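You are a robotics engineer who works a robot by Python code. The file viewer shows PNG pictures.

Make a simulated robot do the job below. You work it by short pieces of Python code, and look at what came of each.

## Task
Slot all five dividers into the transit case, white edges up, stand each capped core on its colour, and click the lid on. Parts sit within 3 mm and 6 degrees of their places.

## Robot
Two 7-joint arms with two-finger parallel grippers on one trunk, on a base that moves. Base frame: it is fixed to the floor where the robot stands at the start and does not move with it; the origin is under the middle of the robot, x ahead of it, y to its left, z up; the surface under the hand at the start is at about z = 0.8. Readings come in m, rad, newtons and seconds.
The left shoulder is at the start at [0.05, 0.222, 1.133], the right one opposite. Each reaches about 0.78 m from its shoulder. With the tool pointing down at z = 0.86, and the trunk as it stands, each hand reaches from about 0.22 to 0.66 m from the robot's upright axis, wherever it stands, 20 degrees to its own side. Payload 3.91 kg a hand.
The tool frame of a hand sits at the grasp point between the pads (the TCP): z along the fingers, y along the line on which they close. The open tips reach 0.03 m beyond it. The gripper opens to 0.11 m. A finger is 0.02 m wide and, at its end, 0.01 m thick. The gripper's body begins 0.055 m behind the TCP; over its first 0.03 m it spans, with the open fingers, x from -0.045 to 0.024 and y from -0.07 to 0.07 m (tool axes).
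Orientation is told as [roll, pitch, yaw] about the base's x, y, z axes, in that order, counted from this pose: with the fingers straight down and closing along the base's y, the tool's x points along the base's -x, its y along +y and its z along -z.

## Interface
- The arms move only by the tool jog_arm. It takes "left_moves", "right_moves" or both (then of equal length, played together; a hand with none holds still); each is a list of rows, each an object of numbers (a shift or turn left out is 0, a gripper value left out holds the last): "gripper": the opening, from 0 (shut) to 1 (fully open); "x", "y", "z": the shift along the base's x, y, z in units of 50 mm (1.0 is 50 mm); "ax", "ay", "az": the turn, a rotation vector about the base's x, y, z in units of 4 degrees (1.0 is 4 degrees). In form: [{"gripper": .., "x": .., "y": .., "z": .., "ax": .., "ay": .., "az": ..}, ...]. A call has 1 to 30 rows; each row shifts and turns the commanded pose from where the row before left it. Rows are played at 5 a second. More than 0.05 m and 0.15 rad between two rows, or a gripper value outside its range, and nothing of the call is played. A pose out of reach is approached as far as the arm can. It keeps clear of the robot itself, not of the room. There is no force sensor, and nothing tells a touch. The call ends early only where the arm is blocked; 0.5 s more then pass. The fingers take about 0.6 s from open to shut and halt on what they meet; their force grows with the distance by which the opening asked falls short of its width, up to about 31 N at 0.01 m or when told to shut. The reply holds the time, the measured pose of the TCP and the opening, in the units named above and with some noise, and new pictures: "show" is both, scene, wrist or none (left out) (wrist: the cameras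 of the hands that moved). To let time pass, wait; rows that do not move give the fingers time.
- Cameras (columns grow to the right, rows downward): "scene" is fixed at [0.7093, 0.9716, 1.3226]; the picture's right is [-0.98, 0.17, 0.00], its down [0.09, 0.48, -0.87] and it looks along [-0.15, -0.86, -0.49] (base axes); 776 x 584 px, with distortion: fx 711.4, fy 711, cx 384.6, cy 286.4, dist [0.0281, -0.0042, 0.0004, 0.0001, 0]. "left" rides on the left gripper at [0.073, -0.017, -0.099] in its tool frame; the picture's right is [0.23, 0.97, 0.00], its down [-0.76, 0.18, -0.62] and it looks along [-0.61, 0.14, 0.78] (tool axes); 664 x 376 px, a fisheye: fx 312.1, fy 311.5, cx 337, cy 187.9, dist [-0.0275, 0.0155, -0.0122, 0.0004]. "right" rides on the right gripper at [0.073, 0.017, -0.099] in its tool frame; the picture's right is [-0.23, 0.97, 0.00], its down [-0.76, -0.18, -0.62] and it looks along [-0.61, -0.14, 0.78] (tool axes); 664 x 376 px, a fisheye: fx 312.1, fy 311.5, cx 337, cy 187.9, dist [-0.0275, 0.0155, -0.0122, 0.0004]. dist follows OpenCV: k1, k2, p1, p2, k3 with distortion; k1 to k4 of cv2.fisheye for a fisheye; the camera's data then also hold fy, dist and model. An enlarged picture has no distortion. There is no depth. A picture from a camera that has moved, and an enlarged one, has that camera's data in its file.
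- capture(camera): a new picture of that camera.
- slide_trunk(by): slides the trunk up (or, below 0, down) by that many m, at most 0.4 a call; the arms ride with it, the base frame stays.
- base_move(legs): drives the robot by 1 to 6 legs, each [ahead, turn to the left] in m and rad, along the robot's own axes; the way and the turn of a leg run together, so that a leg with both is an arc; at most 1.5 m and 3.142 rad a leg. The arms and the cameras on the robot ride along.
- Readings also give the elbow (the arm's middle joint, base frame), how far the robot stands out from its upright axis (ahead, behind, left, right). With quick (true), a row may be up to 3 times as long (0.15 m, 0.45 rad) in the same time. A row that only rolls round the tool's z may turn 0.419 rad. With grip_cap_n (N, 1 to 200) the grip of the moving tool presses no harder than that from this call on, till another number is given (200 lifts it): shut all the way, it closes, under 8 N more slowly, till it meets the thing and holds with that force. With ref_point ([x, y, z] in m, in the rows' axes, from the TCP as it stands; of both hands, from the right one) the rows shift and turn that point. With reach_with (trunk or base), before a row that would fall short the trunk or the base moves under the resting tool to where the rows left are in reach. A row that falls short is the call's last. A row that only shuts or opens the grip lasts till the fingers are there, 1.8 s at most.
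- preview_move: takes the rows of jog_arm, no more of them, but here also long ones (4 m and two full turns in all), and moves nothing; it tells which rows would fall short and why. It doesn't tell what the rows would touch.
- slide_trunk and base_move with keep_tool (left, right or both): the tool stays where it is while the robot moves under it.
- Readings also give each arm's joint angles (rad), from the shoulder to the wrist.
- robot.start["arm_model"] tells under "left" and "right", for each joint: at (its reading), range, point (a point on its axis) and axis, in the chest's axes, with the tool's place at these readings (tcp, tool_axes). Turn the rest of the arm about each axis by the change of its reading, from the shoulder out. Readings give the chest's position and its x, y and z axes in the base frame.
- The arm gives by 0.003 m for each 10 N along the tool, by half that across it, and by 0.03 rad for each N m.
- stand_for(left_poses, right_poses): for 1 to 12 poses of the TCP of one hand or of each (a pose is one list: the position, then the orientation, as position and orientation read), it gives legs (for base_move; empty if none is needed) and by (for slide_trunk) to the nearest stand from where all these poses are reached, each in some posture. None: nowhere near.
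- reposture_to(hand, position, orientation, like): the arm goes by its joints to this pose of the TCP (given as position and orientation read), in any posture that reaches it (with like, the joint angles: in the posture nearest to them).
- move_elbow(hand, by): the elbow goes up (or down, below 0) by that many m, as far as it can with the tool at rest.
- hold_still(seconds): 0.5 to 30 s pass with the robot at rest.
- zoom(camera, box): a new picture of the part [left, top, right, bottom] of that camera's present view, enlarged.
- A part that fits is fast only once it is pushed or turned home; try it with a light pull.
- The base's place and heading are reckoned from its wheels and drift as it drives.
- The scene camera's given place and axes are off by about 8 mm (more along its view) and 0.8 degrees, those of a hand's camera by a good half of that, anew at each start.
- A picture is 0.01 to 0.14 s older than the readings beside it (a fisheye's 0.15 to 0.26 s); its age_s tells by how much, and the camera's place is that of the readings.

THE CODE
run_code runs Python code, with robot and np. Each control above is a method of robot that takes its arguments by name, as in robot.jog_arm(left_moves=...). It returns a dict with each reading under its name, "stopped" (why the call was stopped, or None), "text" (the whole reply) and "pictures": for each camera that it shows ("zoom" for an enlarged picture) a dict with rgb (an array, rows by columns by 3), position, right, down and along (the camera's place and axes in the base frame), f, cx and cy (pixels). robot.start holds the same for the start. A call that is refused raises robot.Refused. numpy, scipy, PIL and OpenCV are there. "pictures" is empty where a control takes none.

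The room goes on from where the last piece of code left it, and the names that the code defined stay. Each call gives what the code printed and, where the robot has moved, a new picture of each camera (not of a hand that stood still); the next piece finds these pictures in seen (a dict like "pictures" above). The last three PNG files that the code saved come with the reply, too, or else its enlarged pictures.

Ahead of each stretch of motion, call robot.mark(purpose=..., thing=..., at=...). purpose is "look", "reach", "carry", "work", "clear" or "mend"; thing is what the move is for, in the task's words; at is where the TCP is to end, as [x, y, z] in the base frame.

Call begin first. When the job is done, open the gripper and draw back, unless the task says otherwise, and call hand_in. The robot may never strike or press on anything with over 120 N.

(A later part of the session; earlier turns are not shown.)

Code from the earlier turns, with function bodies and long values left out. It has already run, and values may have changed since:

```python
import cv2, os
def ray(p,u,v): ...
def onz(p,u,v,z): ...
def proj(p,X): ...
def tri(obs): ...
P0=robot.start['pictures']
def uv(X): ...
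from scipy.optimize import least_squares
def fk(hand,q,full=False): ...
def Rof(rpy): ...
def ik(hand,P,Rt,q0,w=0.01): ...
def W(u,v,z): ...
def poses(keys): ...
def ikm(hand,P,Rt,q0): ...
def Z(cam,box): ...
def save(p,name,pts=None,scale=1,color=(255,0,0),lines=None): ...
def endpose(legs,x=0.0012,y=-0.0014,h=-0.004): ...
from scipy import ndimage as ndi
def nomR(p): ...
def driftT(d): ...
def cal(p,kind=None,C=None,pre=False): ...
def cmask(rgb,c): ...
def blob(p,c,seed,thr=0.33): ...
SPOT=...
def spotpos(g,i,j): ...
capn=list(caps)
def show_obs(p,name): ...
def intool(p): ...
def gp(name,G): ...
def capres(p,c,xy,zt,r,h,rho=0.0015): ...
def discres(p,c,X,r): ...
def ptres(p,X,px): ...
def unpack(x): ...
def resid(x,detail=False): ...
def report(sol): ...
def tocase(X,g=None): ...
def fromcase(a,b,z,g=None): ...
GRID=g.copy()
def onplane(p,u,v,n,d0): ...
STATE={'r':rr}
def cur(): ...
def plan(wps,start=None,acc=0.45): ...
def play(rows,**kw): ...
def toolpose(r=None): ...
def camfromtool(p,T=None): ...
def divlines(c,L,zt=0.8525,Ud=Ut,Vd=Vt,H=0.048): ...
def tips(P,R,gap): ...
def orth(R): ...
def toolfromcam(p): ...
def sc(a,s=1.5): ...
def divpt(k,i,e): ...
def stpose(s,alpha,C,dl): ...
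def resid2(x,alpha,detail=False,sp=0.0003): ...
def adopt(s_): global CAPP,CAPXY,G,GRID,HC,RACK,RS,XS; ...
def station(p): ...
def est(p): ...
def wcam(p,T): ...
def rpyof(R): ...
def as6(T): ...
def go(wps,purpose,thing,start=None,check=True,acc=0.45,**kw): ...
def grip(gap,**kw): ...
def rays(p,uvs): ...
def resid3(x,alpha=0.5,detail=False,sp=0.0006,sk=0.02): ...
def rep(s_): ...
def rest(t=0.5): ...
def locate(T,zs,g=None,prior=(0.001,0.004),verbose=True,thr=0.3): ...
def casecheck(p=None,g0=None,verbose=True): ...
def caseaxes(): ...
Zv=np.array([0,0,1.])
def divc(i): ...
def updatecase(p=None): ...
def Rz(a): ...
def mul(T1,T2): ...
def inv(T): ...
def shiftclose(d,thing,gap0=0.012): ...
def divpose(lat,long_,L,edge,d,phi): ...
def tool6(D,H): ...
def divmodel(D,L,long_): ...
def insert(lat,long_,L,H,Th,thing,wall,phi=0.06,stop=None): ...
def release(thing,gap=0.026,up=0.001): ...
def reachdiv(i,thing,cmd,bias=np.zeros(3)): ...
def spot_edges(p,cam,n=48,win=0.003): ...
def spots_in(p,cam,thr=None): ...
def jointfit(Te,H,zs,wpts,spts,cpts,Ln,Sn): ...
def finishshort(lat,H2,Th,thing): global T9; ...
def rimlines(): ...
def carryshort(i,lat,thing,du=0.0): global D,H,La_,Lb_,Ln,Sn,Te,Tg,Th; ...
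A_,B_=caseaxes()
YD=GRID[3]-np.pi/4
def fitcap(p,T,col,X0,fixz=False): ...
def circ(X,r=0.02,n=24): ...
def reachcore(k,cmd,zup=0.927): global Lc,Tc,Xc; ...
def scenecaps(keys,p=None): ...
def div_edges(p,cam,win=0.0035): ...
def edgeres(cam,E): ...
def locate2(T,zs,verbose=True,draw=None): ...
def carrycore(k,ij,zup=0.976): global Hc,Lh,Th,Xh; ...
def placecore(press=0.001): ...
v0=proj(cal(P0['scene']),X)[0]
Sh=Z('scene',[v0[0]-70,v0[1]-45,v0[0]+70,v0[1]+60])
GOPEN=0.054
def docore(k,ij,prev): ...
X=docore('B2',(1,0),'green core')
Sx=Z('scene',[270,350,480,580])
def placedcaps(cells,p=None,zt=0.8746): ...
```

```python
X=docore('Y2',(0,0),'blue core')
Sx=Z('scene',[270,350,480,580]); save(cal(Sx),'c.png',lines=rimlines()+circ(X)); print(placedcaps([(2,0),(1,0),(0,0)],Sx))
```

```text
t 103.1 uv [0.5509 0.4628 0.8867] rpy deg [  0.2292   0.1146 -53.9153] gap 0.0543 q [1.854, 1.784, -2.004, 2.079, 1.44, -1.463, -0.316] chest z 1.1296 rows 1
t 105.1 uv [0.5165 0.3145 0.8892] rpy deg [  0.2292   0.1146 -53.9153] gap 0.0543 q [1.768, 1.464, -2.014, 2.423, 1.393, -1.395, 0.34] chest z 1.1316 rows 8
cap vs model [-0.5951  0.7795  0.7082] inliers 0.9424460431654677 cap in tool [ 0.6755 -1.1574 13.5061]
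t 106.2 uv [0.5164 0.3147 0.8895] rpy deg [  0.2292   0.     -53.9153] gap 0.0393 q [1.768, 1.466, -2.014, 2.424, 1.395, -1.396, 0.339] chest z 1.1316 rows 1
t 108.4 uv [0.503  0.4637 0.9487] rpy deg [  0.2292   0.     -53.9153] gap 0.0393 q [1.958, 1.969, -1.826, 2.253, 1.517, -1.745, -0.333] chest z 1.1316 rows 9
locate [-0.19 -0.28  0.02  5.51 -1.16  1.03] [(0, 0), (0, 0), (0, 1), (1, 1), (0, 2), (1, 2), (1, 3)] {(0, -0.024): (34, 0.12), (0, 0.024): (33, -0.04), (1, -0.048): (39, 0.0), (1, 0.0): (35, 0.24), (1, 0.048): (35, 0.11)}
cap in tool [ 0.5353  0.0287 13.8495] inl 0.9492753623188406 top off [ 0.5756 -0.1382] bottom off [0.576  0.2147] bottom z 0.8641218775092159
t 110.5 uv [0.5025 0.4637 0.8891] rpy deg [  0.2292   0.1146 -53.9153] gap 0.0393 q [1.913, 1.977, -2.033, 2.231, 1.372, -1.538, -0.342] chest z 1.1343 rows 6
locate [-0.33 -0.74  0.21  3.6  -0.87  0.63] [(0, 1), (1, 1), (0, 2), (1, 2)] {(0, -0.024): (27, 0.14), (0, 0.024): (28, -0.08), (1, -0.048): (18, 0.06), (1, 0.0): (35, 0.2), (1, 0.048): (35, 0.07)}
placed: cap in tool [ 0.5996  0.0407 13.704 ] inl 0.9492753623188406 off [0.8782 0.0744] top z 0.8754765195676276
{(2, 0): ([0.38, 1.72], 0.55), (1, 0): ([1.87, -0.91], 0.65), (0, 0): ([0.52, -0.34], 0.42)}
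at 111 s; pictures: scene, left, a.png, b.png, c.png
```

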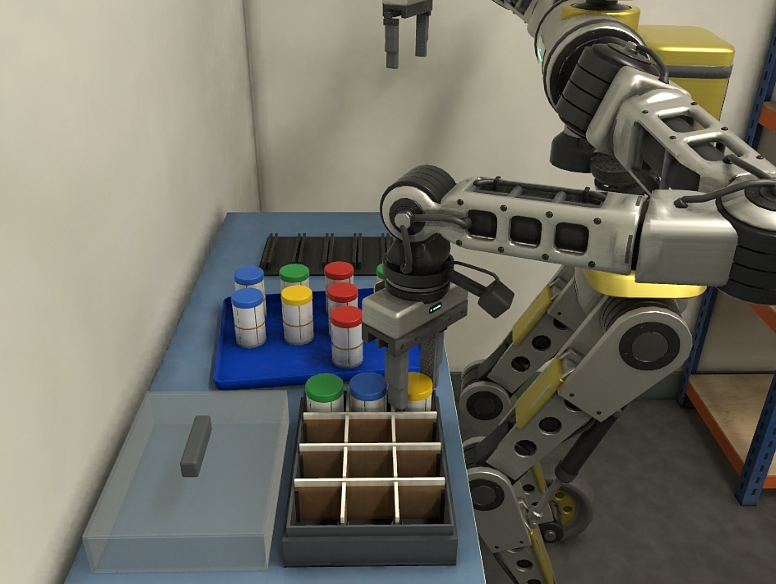

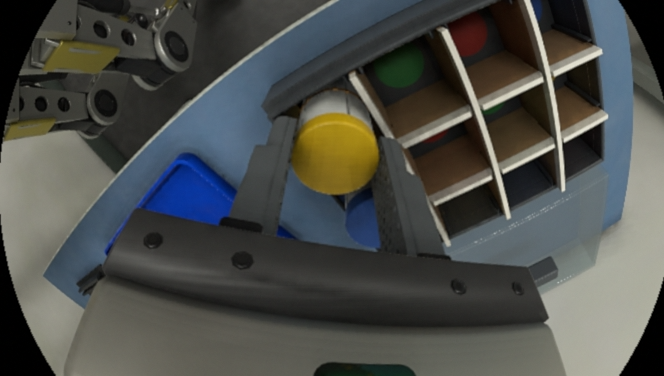

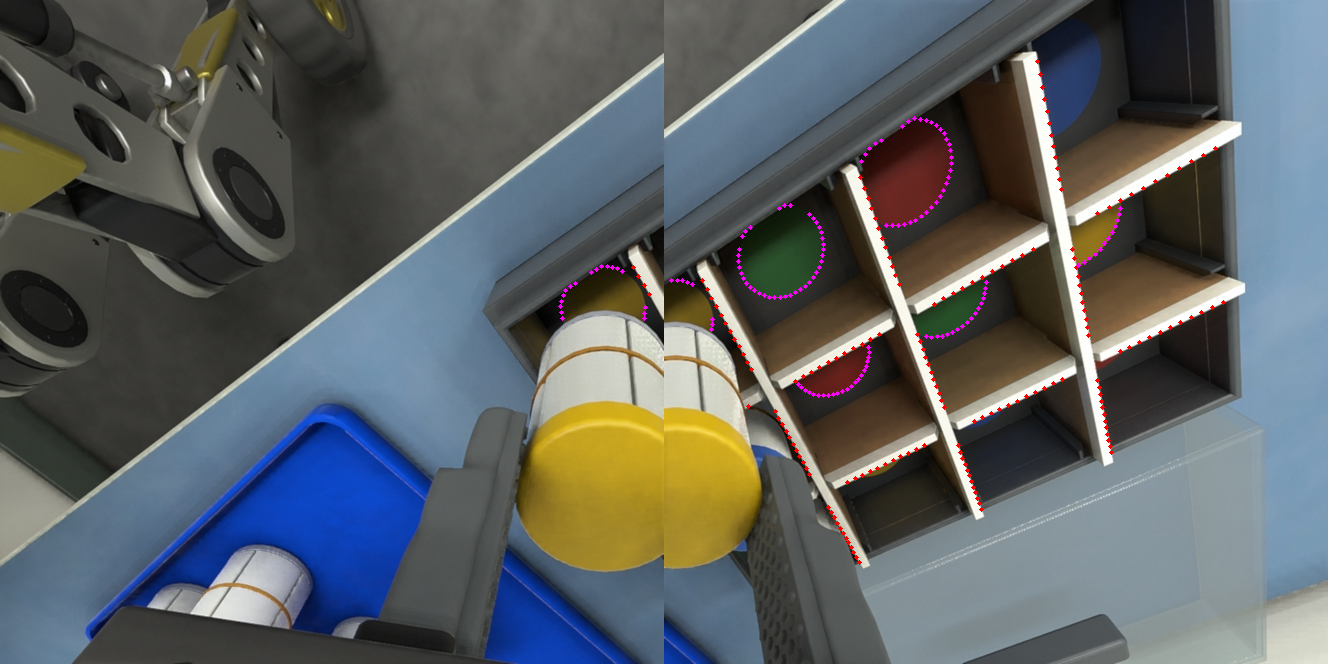

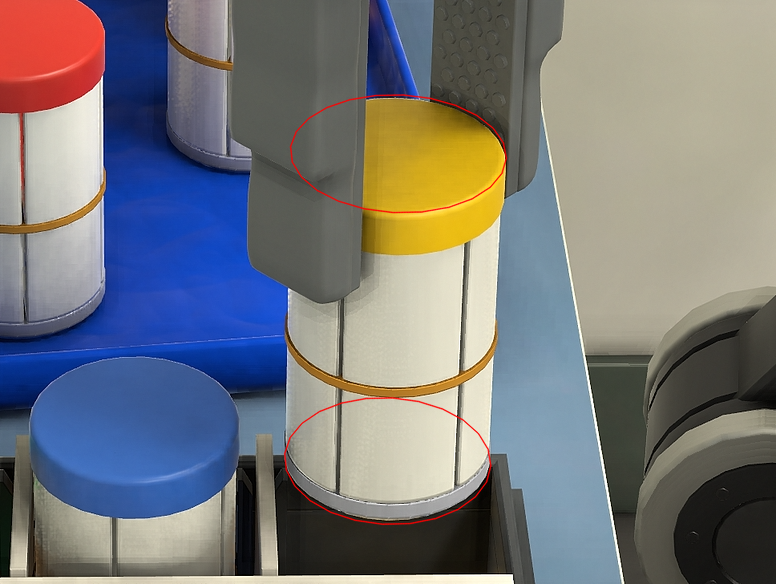

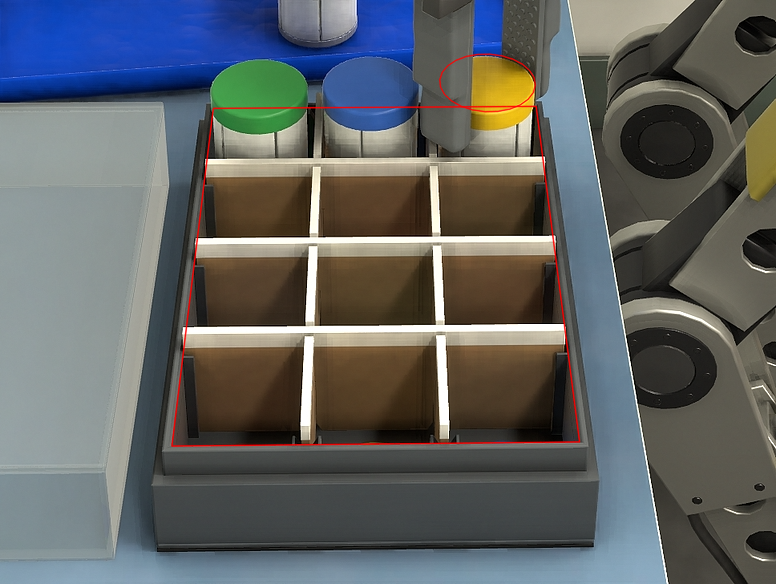

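```python
def clearance(Q,obst,tau=0.15):
    t=np.arange(len(Q))*0.2; tt=np.arange(0,t[-1]+1,0.005); C=np.stack([np.interp(tt,t,Q[:,j]) for j in range(3)],1); Y=C.copy()
    for i in range(1,len(tt)): Y[i]=Y[i-1]+(C[i]-Y[i-1])*0.005/tau
    m=[]
    for o in obst:
        dh=np.hypot(Y[:,0]-o[0],Y[:,1]-o[1])-0.04; dv=Y[:,2]-0.0855-0.875
        m.append(np.where((dh>0)&(dv>0),np.hypot(dh,dv),np.maximum(dh,dv)).min())
    return np.round(np.array(m)*1000,1)
xy=CAPXY[capn.index('B0')]; t=spotpos(GRID,0,3)
for zup,rad,v in [(0.976,0.015,0.2),(0.982,0.015,0.2),(0.985,0.018,0.2)]:
    rows,Q=plan([dict(p=[xy[0],xy[1],zup],yaw=YD,v=0.15,rad=0.02),dict(p=[t[0],t[1],zup],yaw=YD,rad=rad,v=v),dict(p=[t[0],t[1],0.95],yaw=YD,v=0.08)],start=np.r_[xy,0.89,0,0,YD])
    print(zup,clearance(Q,[spotpos(GRID,0,2),spotpos(GRID,1,3),spotpos(GRID,1,2),CAPXY[capn.index('B1')],CAPXY[capn.index('Y0')]]))
```

```text
0.976 [ 2.7  5.4 12.9  7.5 13.8]
0.982 [ 5.2  6.6 20.  13.2 19.9]
0.985 [ 5.4  6.7 21.9 15.7 22.9]
at 111 s; pictures: none, as the robot has not moved
```

```python
def lagerr(Q,zc,tau=0.15):
    t=np.arange(len(Q))*0.2; tt=np.arange(0,t[-1]+1,0.005); C=np.stack([np.interp(tt,t,Q[:,j]) for j in range(3)],1); Y=C.copy()
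    for i in range(1,len(tt)): Y[i]=Y[i-1]+(C[i]-Y[i-1])*0.005/tau
    up=np.where(Y[:,2]>zc)[0]; return np.linalg.norm(Y[up[0],:2]-Q[0,:2])*1000,np.linalg.norm(Y[up[-1],:2]-Q[-1,:2])*1000
for zup in (0.927,0.936):
    rows,Q=plan([dict(p=[t[0],t[1],zup],yaw=YD,v=0.13,rad=0.018),dict(p=[xy[0],xy[1],zup],yaw=YD,rad=0.02),dict(p=[xy[0],xy[1],0.89],yaw=YD,v=0.09)],start=np.r_[t[:2],0.888,0,0,YD]); print(zup,lagerr(Q,0.906))
reachcore.__defaults__=(0.936,); carrycore.__defaults__=(0.984,)
X=docore('Y0',(2,1),'yellow core')
X=docore('R2',(1,1),'yellow core')
X=docore('G1',(0,1),'red core')
Sx=Z('scene',[270,350,480,580]); save(cal(Sx),'c.png',lines=rimlines()+circ(X)); print(placedcaps([(2,0),(1,0),(0,0),(2,1),(1,1),(0,1)],Sx))
```

```text
0.927 (np.float64(3.725454480822228), np.float64(5.326630115020132))
0.936 (np.float64(0.6605575999485125), np.float64(2.5567204439121447))
t 111.6 uv [0.5015 0.4625 0.8881] rpy deg [  0.2292   0.1146 -53.9153] gap 0.0541 q [1.911, 1.977, -2.037, 2.232, 1.37, -1.534, -0.342] chest z 1.1342 rows 1
t 114.2 uv [0.6475 0.267  0.8885] rpy deg [  0.2865   0.1146 -53.9153] gap 0.0541 q [1.761, 1.023, -1.998, 1.92, 1.571, -1.293, 0.244] chest z 1.135 rows 11
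cap vs model [-0.145   0.3352  0.4014] inliers 0.9078014184397163 cap in tool [ 1.5628 -1.8932 12.8907]
t 115.4 uv [0.6432 0.2683 0.8887] rpy deg [  0.2292   0.     -53.9153] gap 0.0394 q [1.765, 1.03, -1.997, 1.932, 1.569, -1.295, 0.251] chest z 1.135 rows 2
t 118.2 uv [0.5985 0.5118 0.9506] rpy deg [  0.2865   0.2292 -53.9726] gap 0.0394 q [1.923, 1.681, -1.861, 1.81, 1.543, -1.639, -0.499] chest z 1.13 rows 12
locate [-0.42 -1.07 -0.44  8.83  0.09  1.43] [(0, 1), (1, 1), (2, 1), (1, 2), (1, 2), (1, 3), (2, 3)] {(0, -0.024): (16, -0.0), (0, 0.024): (35, 0.04), (1, -0.048): (28, 0.1), (1, 0.0): (27, 0.06), (1, 0.048): (21, 0.11)}
cap in tool [ 0.9923  0.0069 13.5213] inl 0.9637681159420289 top off [0.7002 0.0455] bottom off [0.6933 0.5976] bottom z 0.8655587765193524
t 120.2 uv [0.5973 0.5103 0.8884] rpy deg [  0.4011  -0.1146 -53.9726] gap 0.0394 q [1.803, 1.669, -1.957, 1.796, 1.511, -1.424, -0.496] chest z 1.1302 rows 6
locate [-0.1  -0.28  0.58  8.42  0.55  2.71] [(0, 1), (1, 1), (1, 2), (1, 2), (1, 3), (2, 3)] {(0, -0.024): (15, 0.02), (0, 0.024): (33, 0.01), (1, -0.048): (21, 0.15), (1, 0.0): (21, 0.1), (1, 0.048): (19, 0.09)}
placed: cap in tool [ 1.0284 -0.0389 13.4035] inl 0.7272727272727273 off [ 0.6122 -0.3297] top z 0.8754966266396307
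t 121.5 uv [0.5993 0.5117 0.8865] rpy deg [  0.2865  -0.1146 -53.9726] gap 0.0542 q [1.801, 1.667, -1.958, 1.794, 1.51, -1.419, -0.494] chest z 1.13 rows 1
t 123.7 uv [0.5806 0.3205 0.8881] rpy deg [  0.2865  -0.1146 -53.9726] gap 0.0542 q [1.674, 1.347, -1.89, 2.187, 1.457, -1.381, 0.215] chest z 1.1326 rows 9
cap vs model [ 0.6605  0.0175 -0.9703] inliers 0.9565217391304348 cap in tool [ 1.1336 -1.1722 14.0186]
t 125.1 uv [0.5773 0.3212 0.8881] rpy deg [  0.2865  -0.1146 -53.9726] gap 0.0394 q [1.672, 1.353, -1.89, 2.192, 1.456, -1.381, 0.216] chest z 1.1326 rows 2
t 127.7 uv [0.5505 0.5119 0.9489] rpy deg [  0.2865   0.     -53.9726] gap 0.0394 q [1.976, 1.855, -1.869, 1.977, 1.503, -1.698, -0.496] chest z 1.1339 rows 11
locate [-0.39 -1.42 -0.69  7.7  -0.37  2.4 ] [(0, 1), (1, 1), (0, 2), (0, 2), (1, 2), (1, 3), (2, 3)] {(0, -0.024): (36, 0.09), (0, 0.024): (23, 0.05), (1, -0.048): (18, 0.16), (1, 0.0): (38, 0.09), (1, 0.048): (32, 0.09)}
cap in tool [ 0.1993  0.148  13.9694] inl 0.9562043795620438 top off [ 0.6552 -0.7596] bottom off [ 0.553  -0.2746] bottom z 0.86391922950218
t 129.7 uv [0.5492 0.5124 0.8889] rpy deg [  0.2865   0.     -53.9726] gap 0.0394 q [1.876, 1.848, -1.995, 1.958, 1.442, -1.482, -0.497] chest z 1.1338 rows 6
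locate [-0.38 -0.8  -0.03  7.77 -0.34  2.51] [(0, 1), (0, 2), (0, 2), (1, 2), (0, 3), (1, 3)] {(0, -0.024): (33, 0.1), (0, 0.024): (22, 0.07), (1, -0.048): (12, 0.23), (1, 0.0): (23, 0.14), (1, 0.048): (31, 0.09)}
placed: cap in tool [ 0.3676  0.0568 13.5699] inl 0.863013698630137 off [0.34   0.2695] top z 0.8754229815653086
t 130.8 uv [0.5495 0.5121 0.8894] rpy deg [  0.2865  -0.1146 -53.9726] gap 0.0542 q [1.876, 1.848, -1.995, 1.96, 1.442, -1.482, -0.497] chest z 1.1338 rows 1
t 133.6 uv [0.5213 0.1997 0.889 ] rpy deg [  0.2865   0.     -53.9726] gap 0.0542 q [1.738, 0.948, -1.963, 2.375, 1.45, -1.326, 0.792] chest z 1.1278 rows 12
cap vs model [ 0.3497 -0.0321  0.0974] inliers 0.8840579710144928 cap in tool [ 1.2988 -0.813  14.4073]
t 134.7 uv [0.5193 0.2012 0.8901] rpy deg [  0.2865  -0.1719 -53.858 ] gap 0.0392 q [1.738, 0.955, -1.963, 2.386, 1.447, -1.328, 0.794] chest z 1.1278 rows 2
t 138.0 uv [0.5033 0.5119 0.9485] rpy deg [  0.2292   0.     -54.0299] gap 0.0392 q [1.775, 2.004, -1.677, 2.115, 1.536, -1.681, -0.518] chest z 1.1294 rows 14
locate [-0.18 -1.27 -0.37  6.09 -2.44  0.89] [(0, 1), (0, 1), (0, 2), (1, 2), (1, 3)] {(0, -0.024): (24, 0.12), (0, 0.024): (22, 0.03), (1, -0.048): (8, 0.17), (1, 0.0): (40, 0.1), (1, 0.048): (35, 0.1)}
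cap in tool [ 0.0634  0.1271 14.6807] inl 0.9343065693430657 top off [ 2.1547 -0.092 ] bottom off [2.3341 0.4095] bottom z 0.8624092456115144
t 140.1 uv [0.5012 0.5117 0.8903] rpy deg [  0.2292   0.     -54.0299] gap 0.0392 q [1.695, 2.007, -1.838, 2.11, 1.443, -1.466, -0.515] chest z 1.1294 rows 6
locate [-0.45 -1.06 -0.33  2.41 -0.81  0.14] [(0, 2)] {(0, -0.024): (22, 0.14), (0, 0.024): (22, -0.02), (1, 0.0): (21, 0.29), (1, 0.048): (35, 0.09)}
placed: cap in tool [ 0.1066  0.0168 14.4583] inl 0.8978102189781022 off [-0.4859 -0.3345] top z 0.8750209009862487
{(2, 0): ([0.33, 1.74], 0.55), (1, 0): ([1.72, -1.27], 0.47), (0, 0): ([9.04, -1.52], 0.23), (2, 1): ([1.63, -0.26], 0.4), (1, 1): ([0.82, -0.39], 0.85), (0, 1): ([-0.52, -0.89], 0.6)}
at 141 s; pictures: scene, left, a.png, b.png, c.png
```

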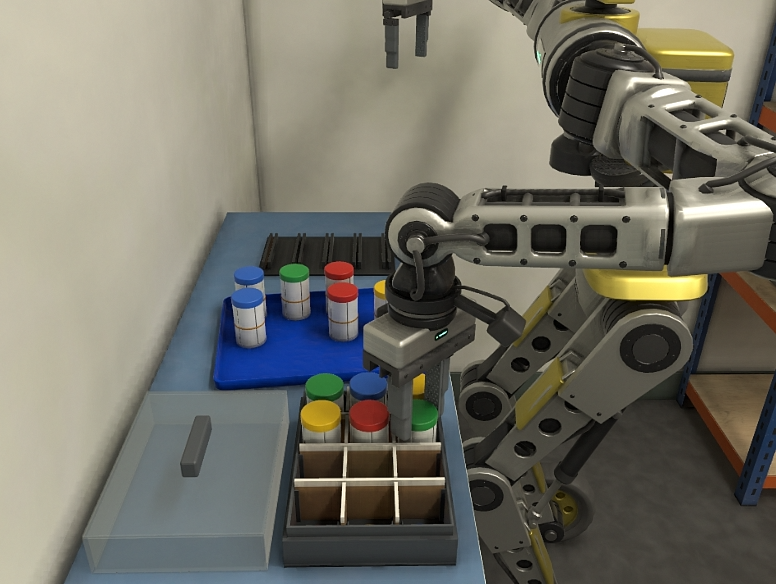

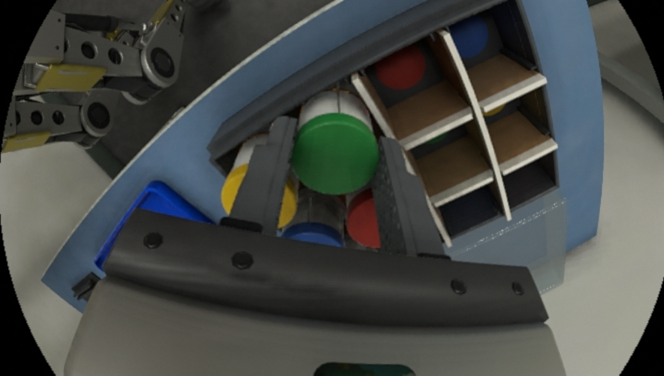

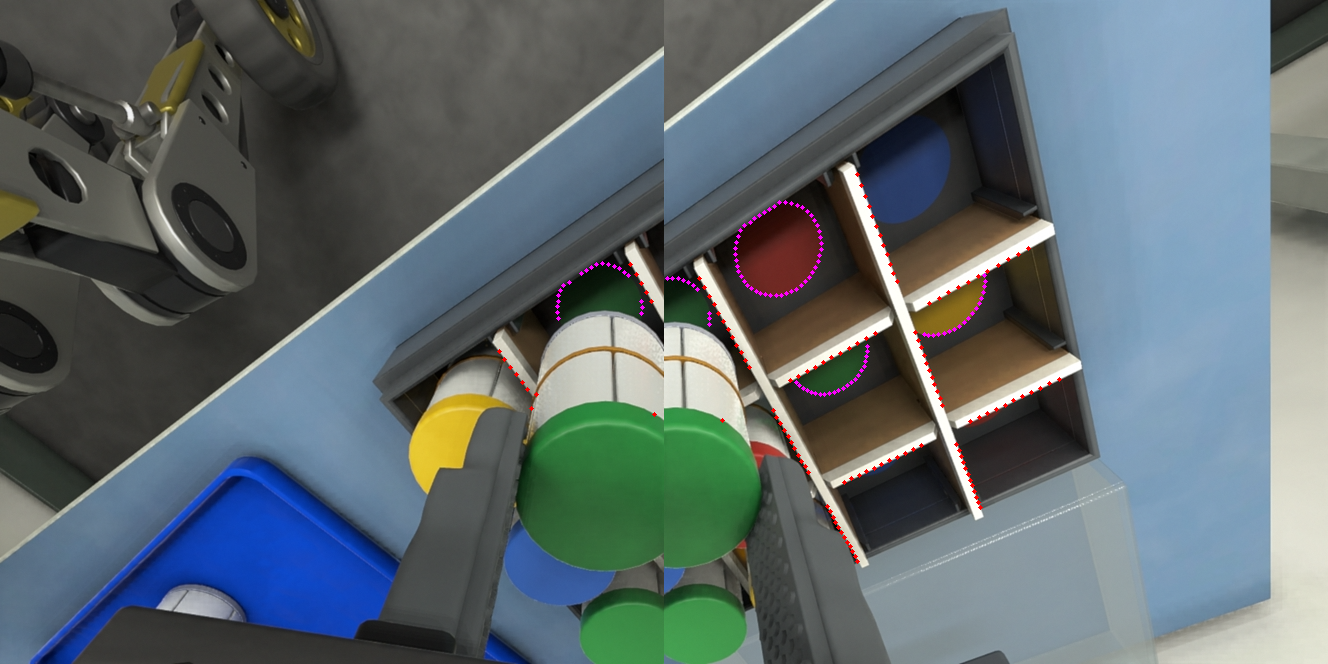

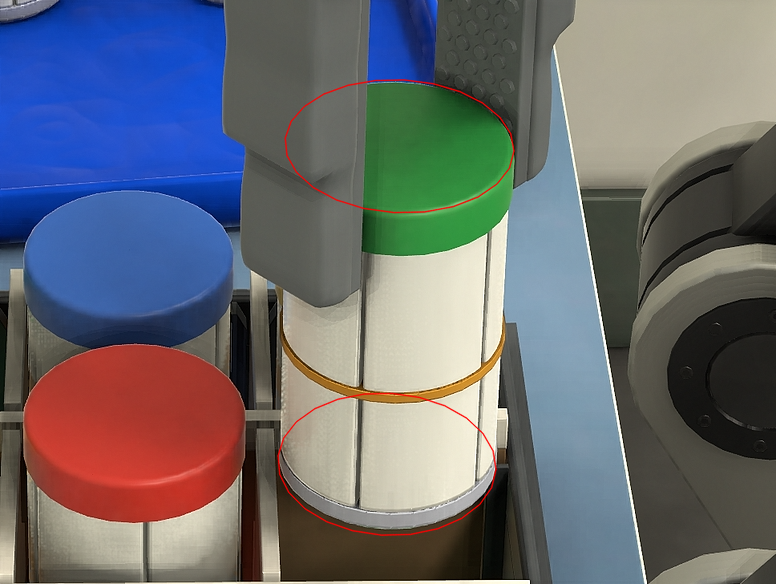

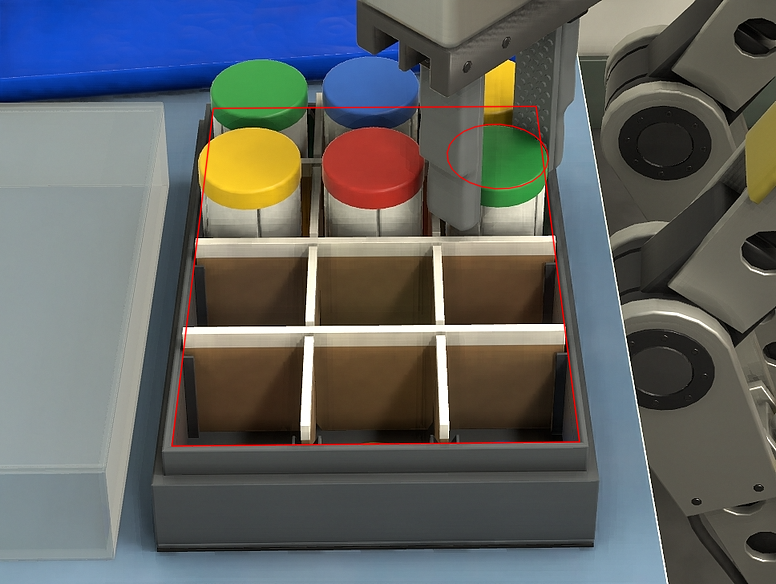

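```python
X=docore('B1',(2,2),'green core')
print(placedcaps([(0,0),(0,1)]))
X=docore('G0',(1,2),'blue core')
X=docore('R1',(0,2),'green core')
Sx=Z('scene',[270,350,480,580]); save(cal(Sx),'c.png',lines=rimlines()+circ(X)); print(placedcaps([(2,0),(2,1),(1,1),(2,2),(1,2),(0,2)],Sx))
```

```text
t 141.1 uv [0.5012 0.5117 0.8903] rpy deg [  0.1719   0.0573 -53.9726] gap 0.0543 q [1.695, 2.007, -1.838, 2.11, 1.443, -1.464, -0.515] chest z 1.1294 rows 1
t 143.9 uv [0.7096 0.2746 0.8887] rpy deg [  0.2292   0.1146 -54.0299] gap 0.0543 q [1.59, 0.934, -1.772, 1.628, 1.567, -1.386, 0.061] chest z 1.1314 rows 12
cap vs model [-0.1092  0.6269  1.0155] inliers 0.8156028368794326 cap in tool [ 1.0577 -2.3473 12.5952]
t 145.0 uv [0.7072 0.2751 0.8888] rpy deg [  0.2292   0.0573 -53.9153] gap 0.0393 q [1.59, 0.939, -1.772, 1.641, 1.566, -1.386, 0.07] chest z 1.1314 rows 2
t 148.2 uv [0.5983 0.5621 0.9482] rpy deg [  0.1146   0.     -53.9726] gap 0.0393 q [1.714, 1.7, -1.663, 1.663, 1.553, -1.62, -0.67] chest z 1.1278 rows 14
locate [-0.59 -1.69  0.62  7.71 -1.67  1.22] [(0, 2), (1, 2), (1, 3), (1, 3), (2, 3)] {(0, -0.024): (20, 0.08), (0, 0.024): (24, 0.16), (1, -0.048): (3, 0.34), (1, 0.0): (30, 0.2), (1, 0.048): (29, -0.01)}
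cap in tool [ 0.5117  0.0012 13.9577] inl 0.6950354609929078 top off [0.547  1.0948] bottom off [0.4538 1.6132] bottom z 0.8633856955153356
t 150.3 uv [0.5969 0.5595 0.8895] rpy deg [  0.1146   0.     -53.9726] gap 0.0393 q [1.609, 1.688, -1.763, 1.658, 1.55, -1.415, -0.66] chest z 1.1278 rows 6
locate [-0.08 -1.29  0.47  7.8  -0.92  1.29] [(0, 2), (1, 2), (1, 3), (1, 3), (2, 3)] {(0, -0.024): (14, 0.08), (0, 0.024): (22, 0.14), (1, -0.048): (2, 0.44), (1, 0.0): (22, 0.25), (1, 0.048): (23, 0.03)}
placed: cap in tool [ 0.494   0.0235 13.9496] inl 0.7194244604316546 off [ 0.4217 -1.2662] top z 0.8752904991133249
{(0, 0): ([0.89, -0.34], 0.68), (0, 1): ([-0.61, -0.89], 0.78)}
t 151.3 uv [0.5969 0.5594 0.8896] rpy deg [  0.1146   0.     -53.9726] gap 0.0544 q [1.609, 1.688, -1.763, 1.658, 1.55, -1.415, -0.66] chest z 1.1278 rows 1
t 154.3 uv [0.6539 0.2046 0.8899] rpy deg [  0.1146   0.0573 -53.9726] gap 0.0544 q [1.562, 0.866, -1.716, 1.862, 1.518, -1.429, 0.368] chest z 1.1252 rows 13
cap vs model [ 0.0394 -0.1668  0.6411] inliers 0.8686131386861314 cap in tool [ 0.2417 -0.6412 14.2612]
t 155.4 uv [0.6539 0.2048 0.8903] rpy deg [  0.1146   0.     -53.9726] gap 0.0392 q [1.564, 0.867, -1.716, 1.864, 1.52, -1.429, 0.368] chest z 1.1252 rows 1
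t 158.8 uv [0.5497 0.5607 0.9503] rpy deg [  0.1146   0.0573 -53.9726] gap 0.0392 q [1.717, 1.864, -1.656, 1.833, 1.541, -1.634, -0.665] chest z 1.1323 rows 15
locate [-0.44 -1.45 -0.03  5.85 -2.22  0.94] [(0, 2), (1, 2), (0, 3), (1, 3), (2, 3)] {(0, -0.024): (27, 0.12), (0, 0.024): (12, 0.17), (1, -0.048): (5, 0.28), (1, 0.0): (17, 0.26), (1, 0.048): (38, 0.05)}
cap in tool [ 0.3138  0.0762 14.5173] inl 0.948905109489051 top off [ 0.056 -0.184] bottom off [0.154 0.277] bottom z 0.8647259818656672
t 160.9 uv [0.5495 0.5606 0.8893] rpy deg [  0.2292   0.     -53.9726] gap 0.0392 q [1.649, 1.852, -1.798, 1.813, 1.508, -1.424, -0.663] chest z 1.13 rows 6
locate [-0.15 -0.92 -0.06  7.15 -2.15  1.35] [(0, 2), (0, 3), (1, 3), (2, 3)] {(0, -0.024): (21, 0.22), (0, 0.024): (11, 0.18), (1, -0.048): (3, 0.44), (1, 0.0): (12, 0.32), (1, 0.048): (24, 0.07)}
placed: cap in tool [ 0.354   0.0342 14.229 ] inl 0.8299319727891157 off [0.8366 0.5822] top z 0.8751904126796552
t 162.2 uv [0.5495 0.5602 0.8866] rpy deg [  0.2292   0.     -53.9726] gap 0.0545 q [1.648, 1.852, -1.799, 1.815, 1.508, -1.421, -0.663] chest z 1.13 rows 1
t 165.0 uv [0.5853 0.2594 0.8887] rpy deg [  0.2292  -0.1719 -53.9153] gap 0.0545 q [1.578, 1.148, -1.782, 2.178, 1.452, -1.401, 0.407] chest z 1.1326 rows 12
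cap vs model [-0.1182 -0.7668 -0.1322] inliers 0.9117647058823529 cap in tool [-0.9456 -0.4852 13.7755]
t 166.1 uv [0.5852 0.2595 0.8884] rpy deg [  0.1146  -0.1719 -54.0299] gap 0.0392 q [1.578, 1.15, -1.782, 2.178, 1.45, -1.4, 0.407] chest z 1.1326 rows 1
t 169.3 uv [0.5024 0.5603 0.949 ] rpy deg [  0.1146  -0.0573 -54.0299] gap 0.0392 q [1.7, 2.028, -1.613, 1.963, 1.546, -1.658, -0.696] chest z 1.1284 rows 14
locate [-0.38 -0.15  0.73  3.72 -2.56  0.79] [(0, 2), (0, 2), (1, 3)] {(0, -0.024): (14, 0.24), (0, 0.024): (11, 0.19), (1, -0.048): (4, 0.26), (1, 0.0): (7, 0.32), (1, 0.048): (39, 0.08)}
cap in tool [-1.0718  0.0863 13.5118] inl 0.6363636363636364 top off [1.1986 0.2368] bottom off [1.2328 0.5344] bottom z 0.8653389305714765
t 171.3 uv [0.5004 0.5595 0.8869] rpy deg [  0.1146   0.     -53.858 ] gap 0.0392 q [1.637, 2.019, -1.784, 1.953, 1.485, -1.436, -0.689] chest z 1.1285 rows 6
locate [ 0.17 -0.64  1.08  0.13 -0.94 -0.48] [(1, 3)] {(0, -0.024): (11, 0.09), (0, 0.024): (11, 0.02), (1, -0.048): (2, 0.04), (1, 0.048): (19, -0.03)}
placed: cap in tool [-0.8587 -0.027  12.9939] inl 0.8913043478260869 off [ 0.3218 -0.6357] top z 0.8754280903786787
{(2, 0): ([0.38, 1.66], 0.55), (2, 1): ([1.98, -1.56], 0.42), (1, 1): ([1.0, -0.58], 0.47), (2, 2): ([0.94, -1.66], 0.9), (1, 2): ([1.27, 0.23], 0.8), (0, 2): ([0.34, -0.96], 0.6)}
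at 172 s; pictures: scene, left, a.png, b.png, c.png
```

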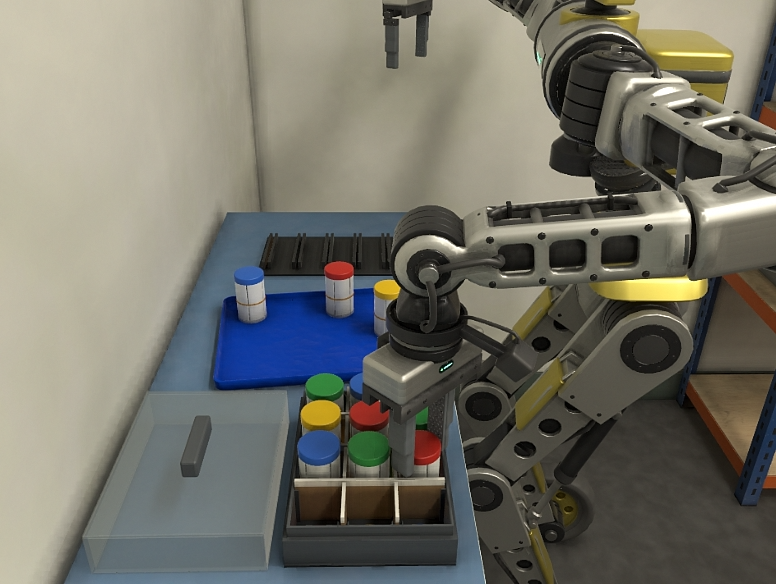

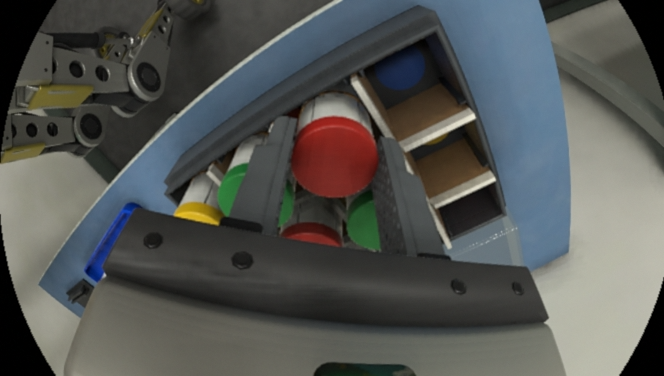

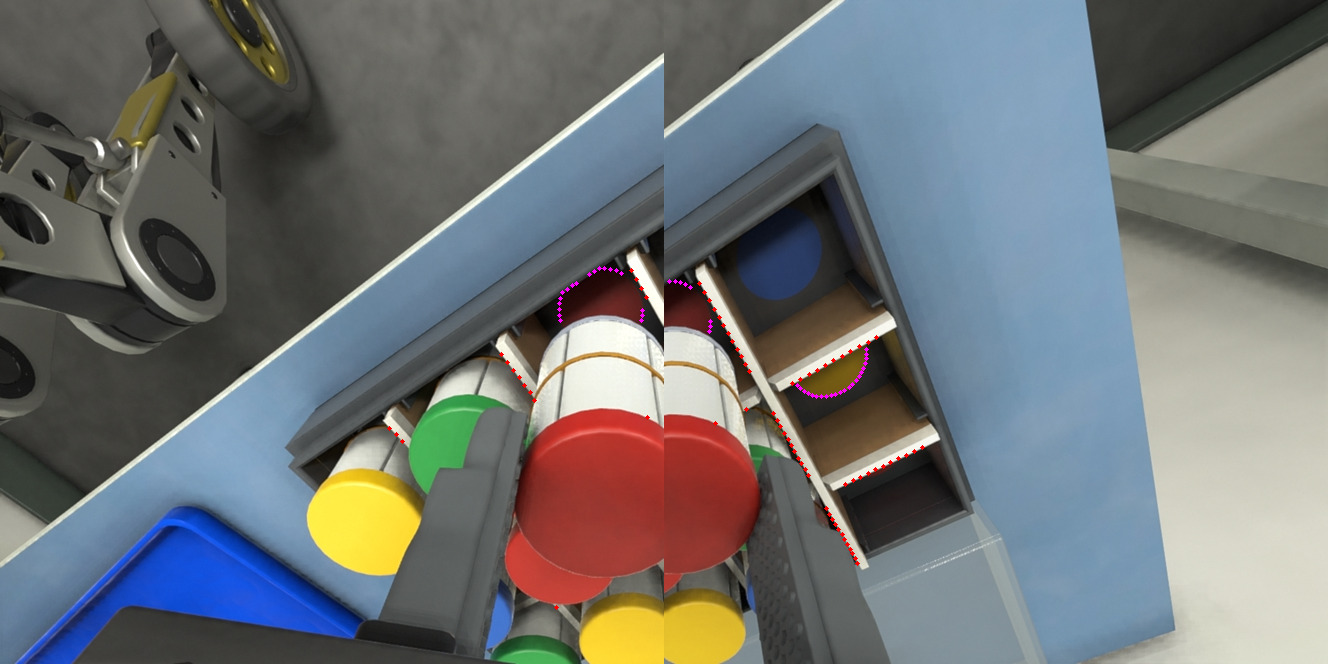

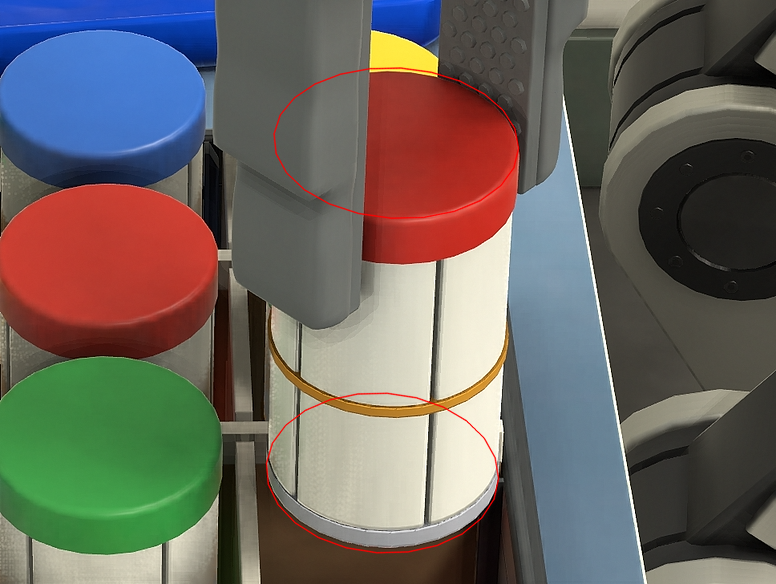

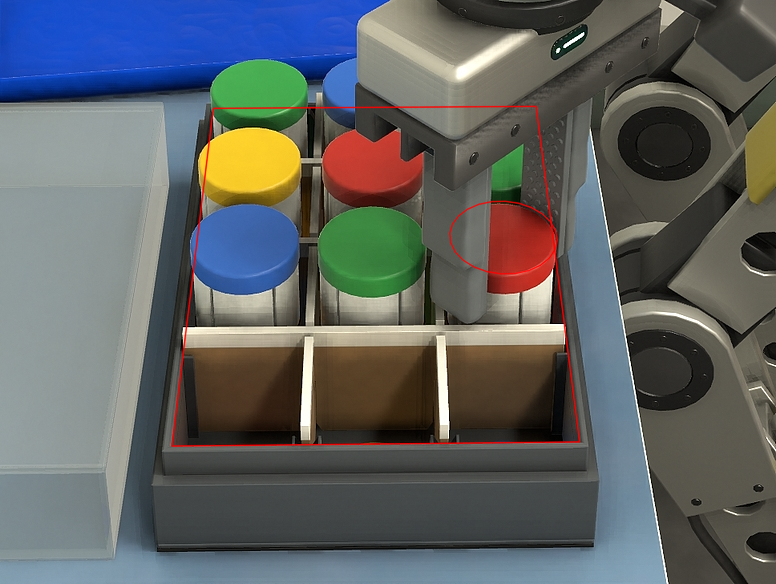

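```python
_cm=cmask
def cmask_spot(rgb,c):
    if c!='B': return _cm(rgb,c)
    a=cv2.GaussianBlur(rgb.astype(np.float32),(0,0),0.8); return (a[...,2]-a[...,0])/(a[...,2]+15)*(a[...,2]>1.3*a[...,1])
_se=spot_edges
def spot_edges(p,cam,**kw):
    global cmask
    cmask=cmask_spot
    try: return _se(p,cam,**kw)
    finally: cmask=_cm
def scenehover(col):
    v0=proj(cal(P0['scene']),Xh)[0]; p=Z('scene',[v0[0]-60,v0[1]-45,v0[0]+60,v0[1]+45]); cam=cal(p)
    c=blob(p,col,proj(cam,Xh-A_*0.008)[0]); x=Xh[:2]
    for fs in (0.6,0.2):
        s=least_squares(lambda a:capres(cam,c,a,Xh[2],*CAPP[1:])*1000,x,loss='cauchy',f_scale=fs,x_scale=0.001); x=s.x
    d=np.r_[x-Xh[:2],0]; print('scene minus hand',np.array([d@A_,d@B_])*1000,np.mean(np.abs(s.fun)<0.4)); return d
def docore(k,ij,prev):
    cmd=release(prev,gap=GOPEN,up=0.0005)
    reachcore(k,cmd)
    e=Tc[1].T@(Xc-Tc[0]); assert np.hypot(e[0],e[1])<0.005 and 0.011<e[2]<0.019
    carrycore(k,ij)
    d=scenehover(k[0]); assert np.linalg.norm(d)<0.002
    STATE['bot']=STATE['bot']+0.5*d
    X,off=placecore(press=0.0006)
    assert np.linalg.norm(off)<0.0025 and 0.872<X[2]<0.877
    return X
X=docore('R0',(2,3),'red core')
X=docore('Y1',(1,3),'red core')
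Sx=Z('scene',[270,350,480,580]); save(cal(Sx),'c.png',lines=rimlines()+circ(X)); print(placedcaps([(2,3),(1,3)],Sx))
```

```text
t 172.4 uv [0.5011 0.5598 0.8867] rpy deg [  0.1146   0.     -53.858 ] gap 0.0542 q [1.635, 2.019, -1.787, 1.955, 1.484, -1.433, -0.688] chest z 1.1284 rows 1
t 175.5 uv [0.593  0.1986 0.8908] rpy deg [  0.1146   0.1146 -53.858 ] gap 0.0542 q [1.559, 0.929, -1.74, 2.11, 1.468, -1.421, 0.559] chest z 1.131 rows 13
cap vs model [0.666  0.2503 0.0887] inliers 0.9191176470588235 cap in tool [-0.5034 -1.4054 14.8316]
t 176.5 uv [0.5929 0.1984 0.891 ] rpy deg [  0.0573  -0.1719 -54.0299] gap 0.0395 q [1.557, 0.929, -1.74, 2.11, 1.468, -1.421, 0.559] chest z 1.131 rows 1
t 180.1 uv [0.5993 0.6067 0.948 ] rpy deg [  0.2292  -0.1146 -53.9726] gap 0.0395 q [1.593, 1.693, -1.552, 1.492, 1.564, -1.609, -0.833] chest z 1.1267 rows 16
locate [-1.25 -0.09  1.38  3.81 -0.72  0.95] [(0, 3), (1, 3), (2, 3), (2, 3)] {(0, -0.024): (13, 0.07), (0, 0.024): (13, 0.21), (1, -0.048): (1, 0.09), (1, 0.0): (5, 0.22), (1, 0.048): (29, 0.16)}
cap in tool [-0.43    0.0023 14.9091] inl 0.9117647058823529 top off [ 1.5415 -0.6624] bottom off [ 1.5448 -0.3442] bottom z 0.8638618849532771
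scene minus hand [0.2241 0.7295] 0.725
t 182.1 uv [0.5965 0.6079 0.8895] rpy deg [  0.2292  -0.1146 -53.9726] gap 0.0395 q [1.539, 1.682, -1.726, 1.48, 1.59, -1.382, -0.836] chest z 1.1351 rows 6
locate [-0.43 -0.28  1.04  1.2  -0.63  0.18] [(0, 3), (1, 3)] {(0, -0.024): (13, 0.09), (0, 0.024): (10, 0.18), (1, 0.0): (2, 0.19), (1, 0.048): (22, 0.22)}
placed: cap in tool [-0.4499 -0.0222 14.8944] inl 0.8768115942028986 off [-0.2974 -0.1441] top z 0.8760180909437486
t 183.2 uv [0.5965 0.6076 0.8891] rpy deg [  0.1719  -0.1146 -53.9726] gap 0.0543 q [1.539, 1.681, -1.726, 1.48, 1.59, -1.384, -0.834] chest z 1.135 rows 1
t 186.2 uv [0.5243 0.253  0.888 ] rpy deg [  0.2865  -0.1146 -53.9726] gap 0.0543 q [1.471, 1.218, -1.693, 2.409, 1.384, -1.454, 0.572] chest z 1.1298 rows 13
cap vs model [ 0.9297  0.0761 -0.7167] inliers 0.9343065693430657 cap in tool [-0.9171 -0.5807 14.111 ]
t 187.3 uv [0.5242 0.2532 0.8882] rpy deg [  0.1719  -0.2292 -53.9726] gap 0.0392 q [1.471, 1.218, -1.693, 2.41, 1.384, -1.454, 0.572] chest z 1.1298 rows 1
t 190.8 uv [0.5498 0.6084 0.949 ] rpy deg [  0.1719  -0.1146 -53.9726] gap 0.0392 q [1.6, 1.855, -1.564, 1.655, 1.564, -1.606, -0.833] chest z 1.1294 rows 15
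locate [-0.37 -0.2   1.92  0.86 -0.51  0.86] [(0, 3), (1, 3), (1, 3)] {(0, -0.024): (17, 0.22), (0, 0.024): (1, 0.27), (1, -0.048): (2, -0.28), (1, 0.0): (5, 0.17), (1, 0.048): (19, 0.22)}
cap in tool [-0.8932 -0.0077 14.0584] inl 0.9343065693430657 top off [1.4023 0.147 ] bottom off [1.4766 0.2227] bottom z 0.8658631306079486
scene minus hand [0.1938 0.6493] 0.7
t 192.9 uv [0.5467 0.6064 0.8882] rpy deg [  0.1719  -0.2292 -53.9726] gap 0.0392 q [1.525, 1.847, -1.709, 1.651, 1.569, -1.388, -0.829] chest z 1.1296 rows 6
locate [-0.56 -0.21  1.32 -0.16 -0.52  0.01] [(0, 3)] {(0, -0.024): (10, 0.25), (1, -0.048): (1, -0.07), (1, 0.0): (4, 0.25), (1, 0.048): (12, 0.03)}
placed: cap in tool [-0.5159 -0.1595 13.2425] inl 0.8840579710144928 off [-1.0341 -1.5912] top z 0.8768129189594766
{(2, 3): ([0.93, -0.64], 0.8), (1, 3): ([-0.77, -2.81], 0.45)}
at 193 s; pictures: scene, left, a.png, b.png, c.png
```

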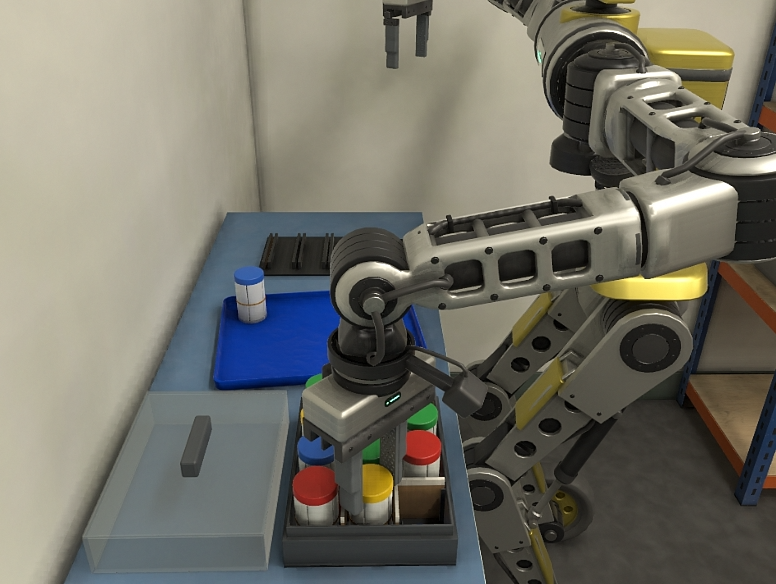

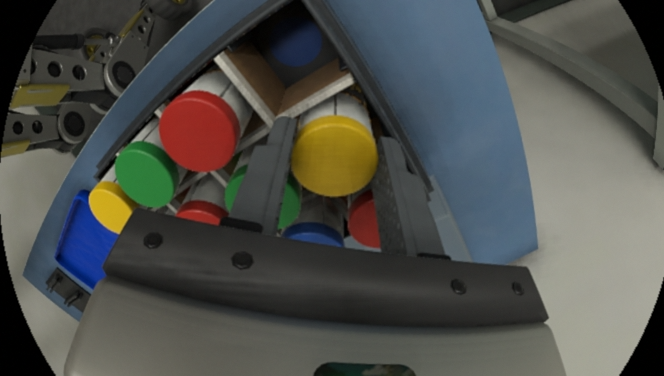

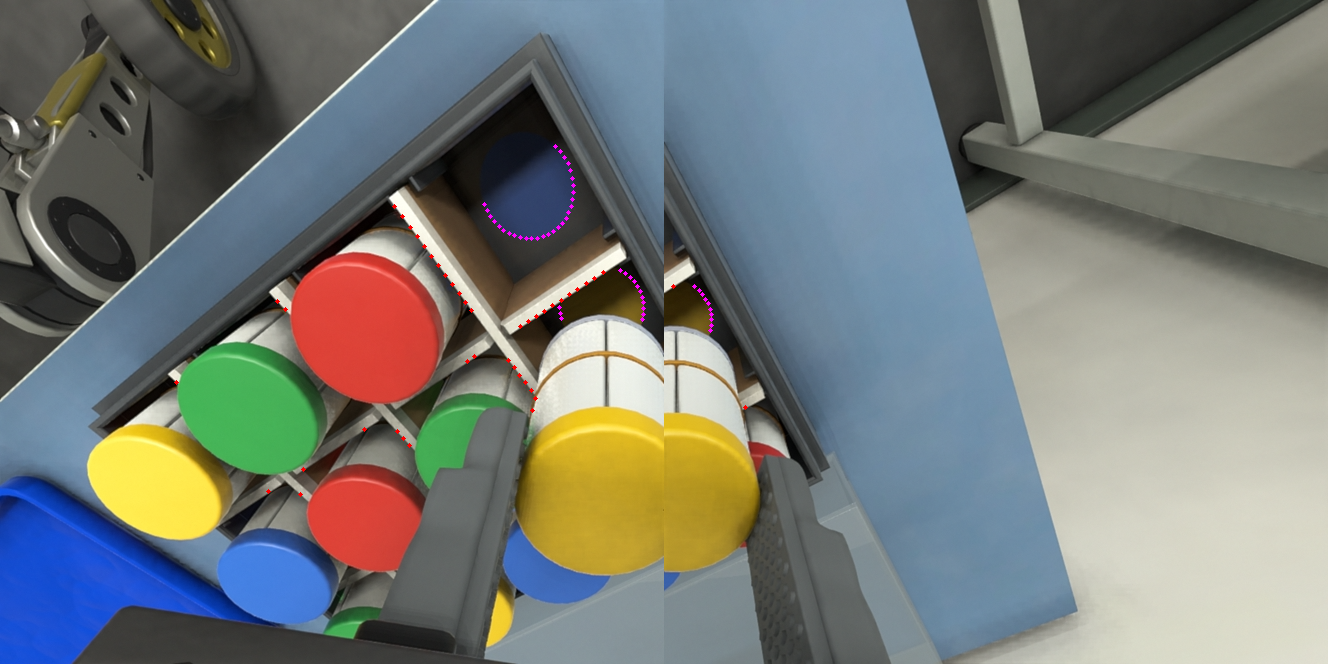

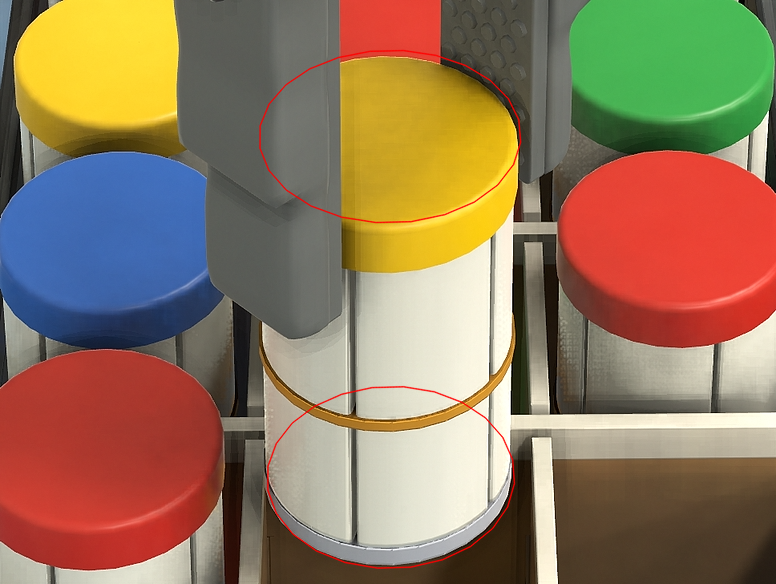

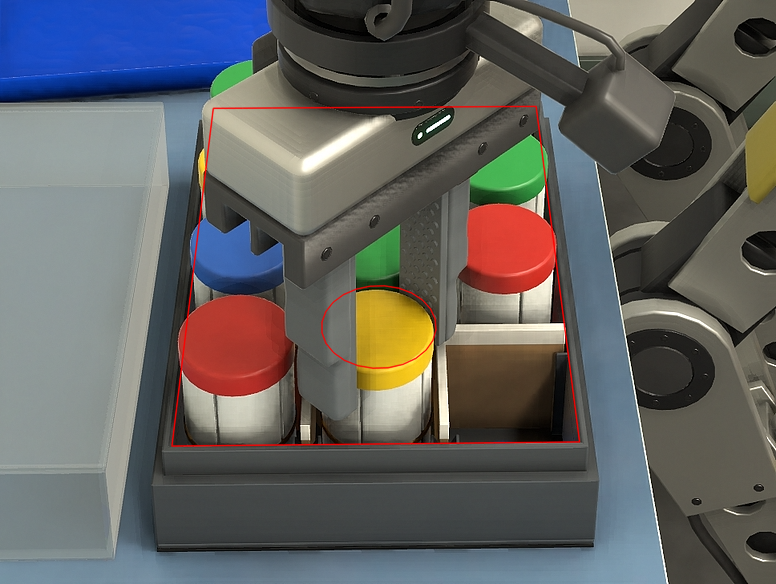

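```python
def cap_edges(p,cam,col,X,n=60,win=0.003):
    """subpixel silhouette points of a cap, searched along image rays from its centre"""
    m=cmask(p['rgb'],col); c0=proj(cam,X-Zv*0.0045)[0]; h_,w_=m.shape; pts=[]
    for a in np.linspace(0,2*np.pi,n,endpoint=False):
        d=np.array([np.cos(a),np.sin(a)]); s=np.arange(5,500,0.5); q=c0+np.outer(s,d)
        ok=(q[:,0]>2)&(q[:,1]>2)&(q[:,0]<w_-3)&(q[:,1]<h_-3); q=q[ok]
        if len(q)<20: continue
        e=capres(cam,q,X[:2],X[2],*CAPP[1:]); sel=np.abs(e)<win
        if sel.sum()<10 or e.max()<win: continue
        q=q[sel]; v=ndi.map_coordinates(m,[q[:,1],q[:,0]],order=1)
        hi=np.median(v[:5])
        if hi<0.35 or v.min()>0.3*hi: continue
        j=np.argmax(v<0.5*hi)
        if j>0: pts.append(q[j])
    return np.array(pts)
def cap2view(views,col,X0,fixz=None):
    X=np.array(X0,float)
    for it in range(2):
        cs=[cap_edges(p,cam,col,X) for p,cam in views]
        f=lambda a:np.concatenate([capres(cam,c,a[:2],a[2],*CAPP[1:])*1000-a[3+i] for i,((p,cam),c) in enumerate(zip(views,cs))]+[a[3:]*3,[(a[2]-(fixz or X0[2]))*(1e5 if fixz else 200)]])
        s=least_squares(f,np.r_[X,np.zeros(len(views))],loss='cauchy',f_scale=0.2,x_scale=np.r_[[0.001]*3,[1]*len(views)]); X=s.x[:3]
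    return X,[len(c) for c in cs],np.round(s.x[3:],2),round(float(np.mean(np.abs(s.fun)<0.3)),2)
Lp=Z('left',[260,50,440,230]); La_=Z('left',[130,0,360,230]); Lb_=Z('left',[330,0,560,230]); Tp=locate2(est(Lp),[La_,Lb_])
Sz=Z('scene',[280,410,460,545])
for ij,pw in [((1,3),Lp),((0,2),La_)]:
    t=spotpos(GRID,*ij); Xq,*o=cap2view([(pw,wcam(pw,Tp)),(Sz,cal(Sz))],SPOT[ij],np.r_[t[:2],0.8753]); print(ij,(tocase(Xq)-tocase(t))[:2]*1000,Xq[2],o)
for ij in [(2,3),(1,3),(0,2)]:
    t=spotpos(GRID,*ij); Xq,*o=cap2view([(Sz,cal(Sz))],SPOT[ij],np.r_[t[:2],0.8753],fixz=0.8753); print('scene',ij,(tocase(Xq)-tocase(t))[:2]*1000,Xq[2],o)
```

```text
locate [-0.54 -0.21  1.31 -0.23 -0.46  0.21] [(0, 3)] {(0, -0.024): (13, 0.22), (1, -0.048): (1, -0.06), (1, 0.0): (4, 0.26), (1, 0.048): (12, 0.03)}
(1, 3) [-0.0909 -2.2072] 0.8751847380917287 [[58, 38], array([0.42, 0.56]), 0.91]
(0, 2) [ 0.5959 -1.2406] 0.8743850551235448 [[59, 48], array([0.54, 0.43]), 0.91]
scene (2, 3) [0.6576 0.1365] 0.8753000009933173 [[59], array([0.34]), 0.85]
scene (1, 3) [-0.059  -2.1048] 0.8753000002234644 [[38], array([0.58]), 0.95]
scene (0, 2) [ 0.6269 -0.177 ] 0.8753000002791512 [[48], array([0.37]), 0.96]
at 193 s; pictures: 451_zoom.png, 452_zoom.png, 453_zoom.png
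```

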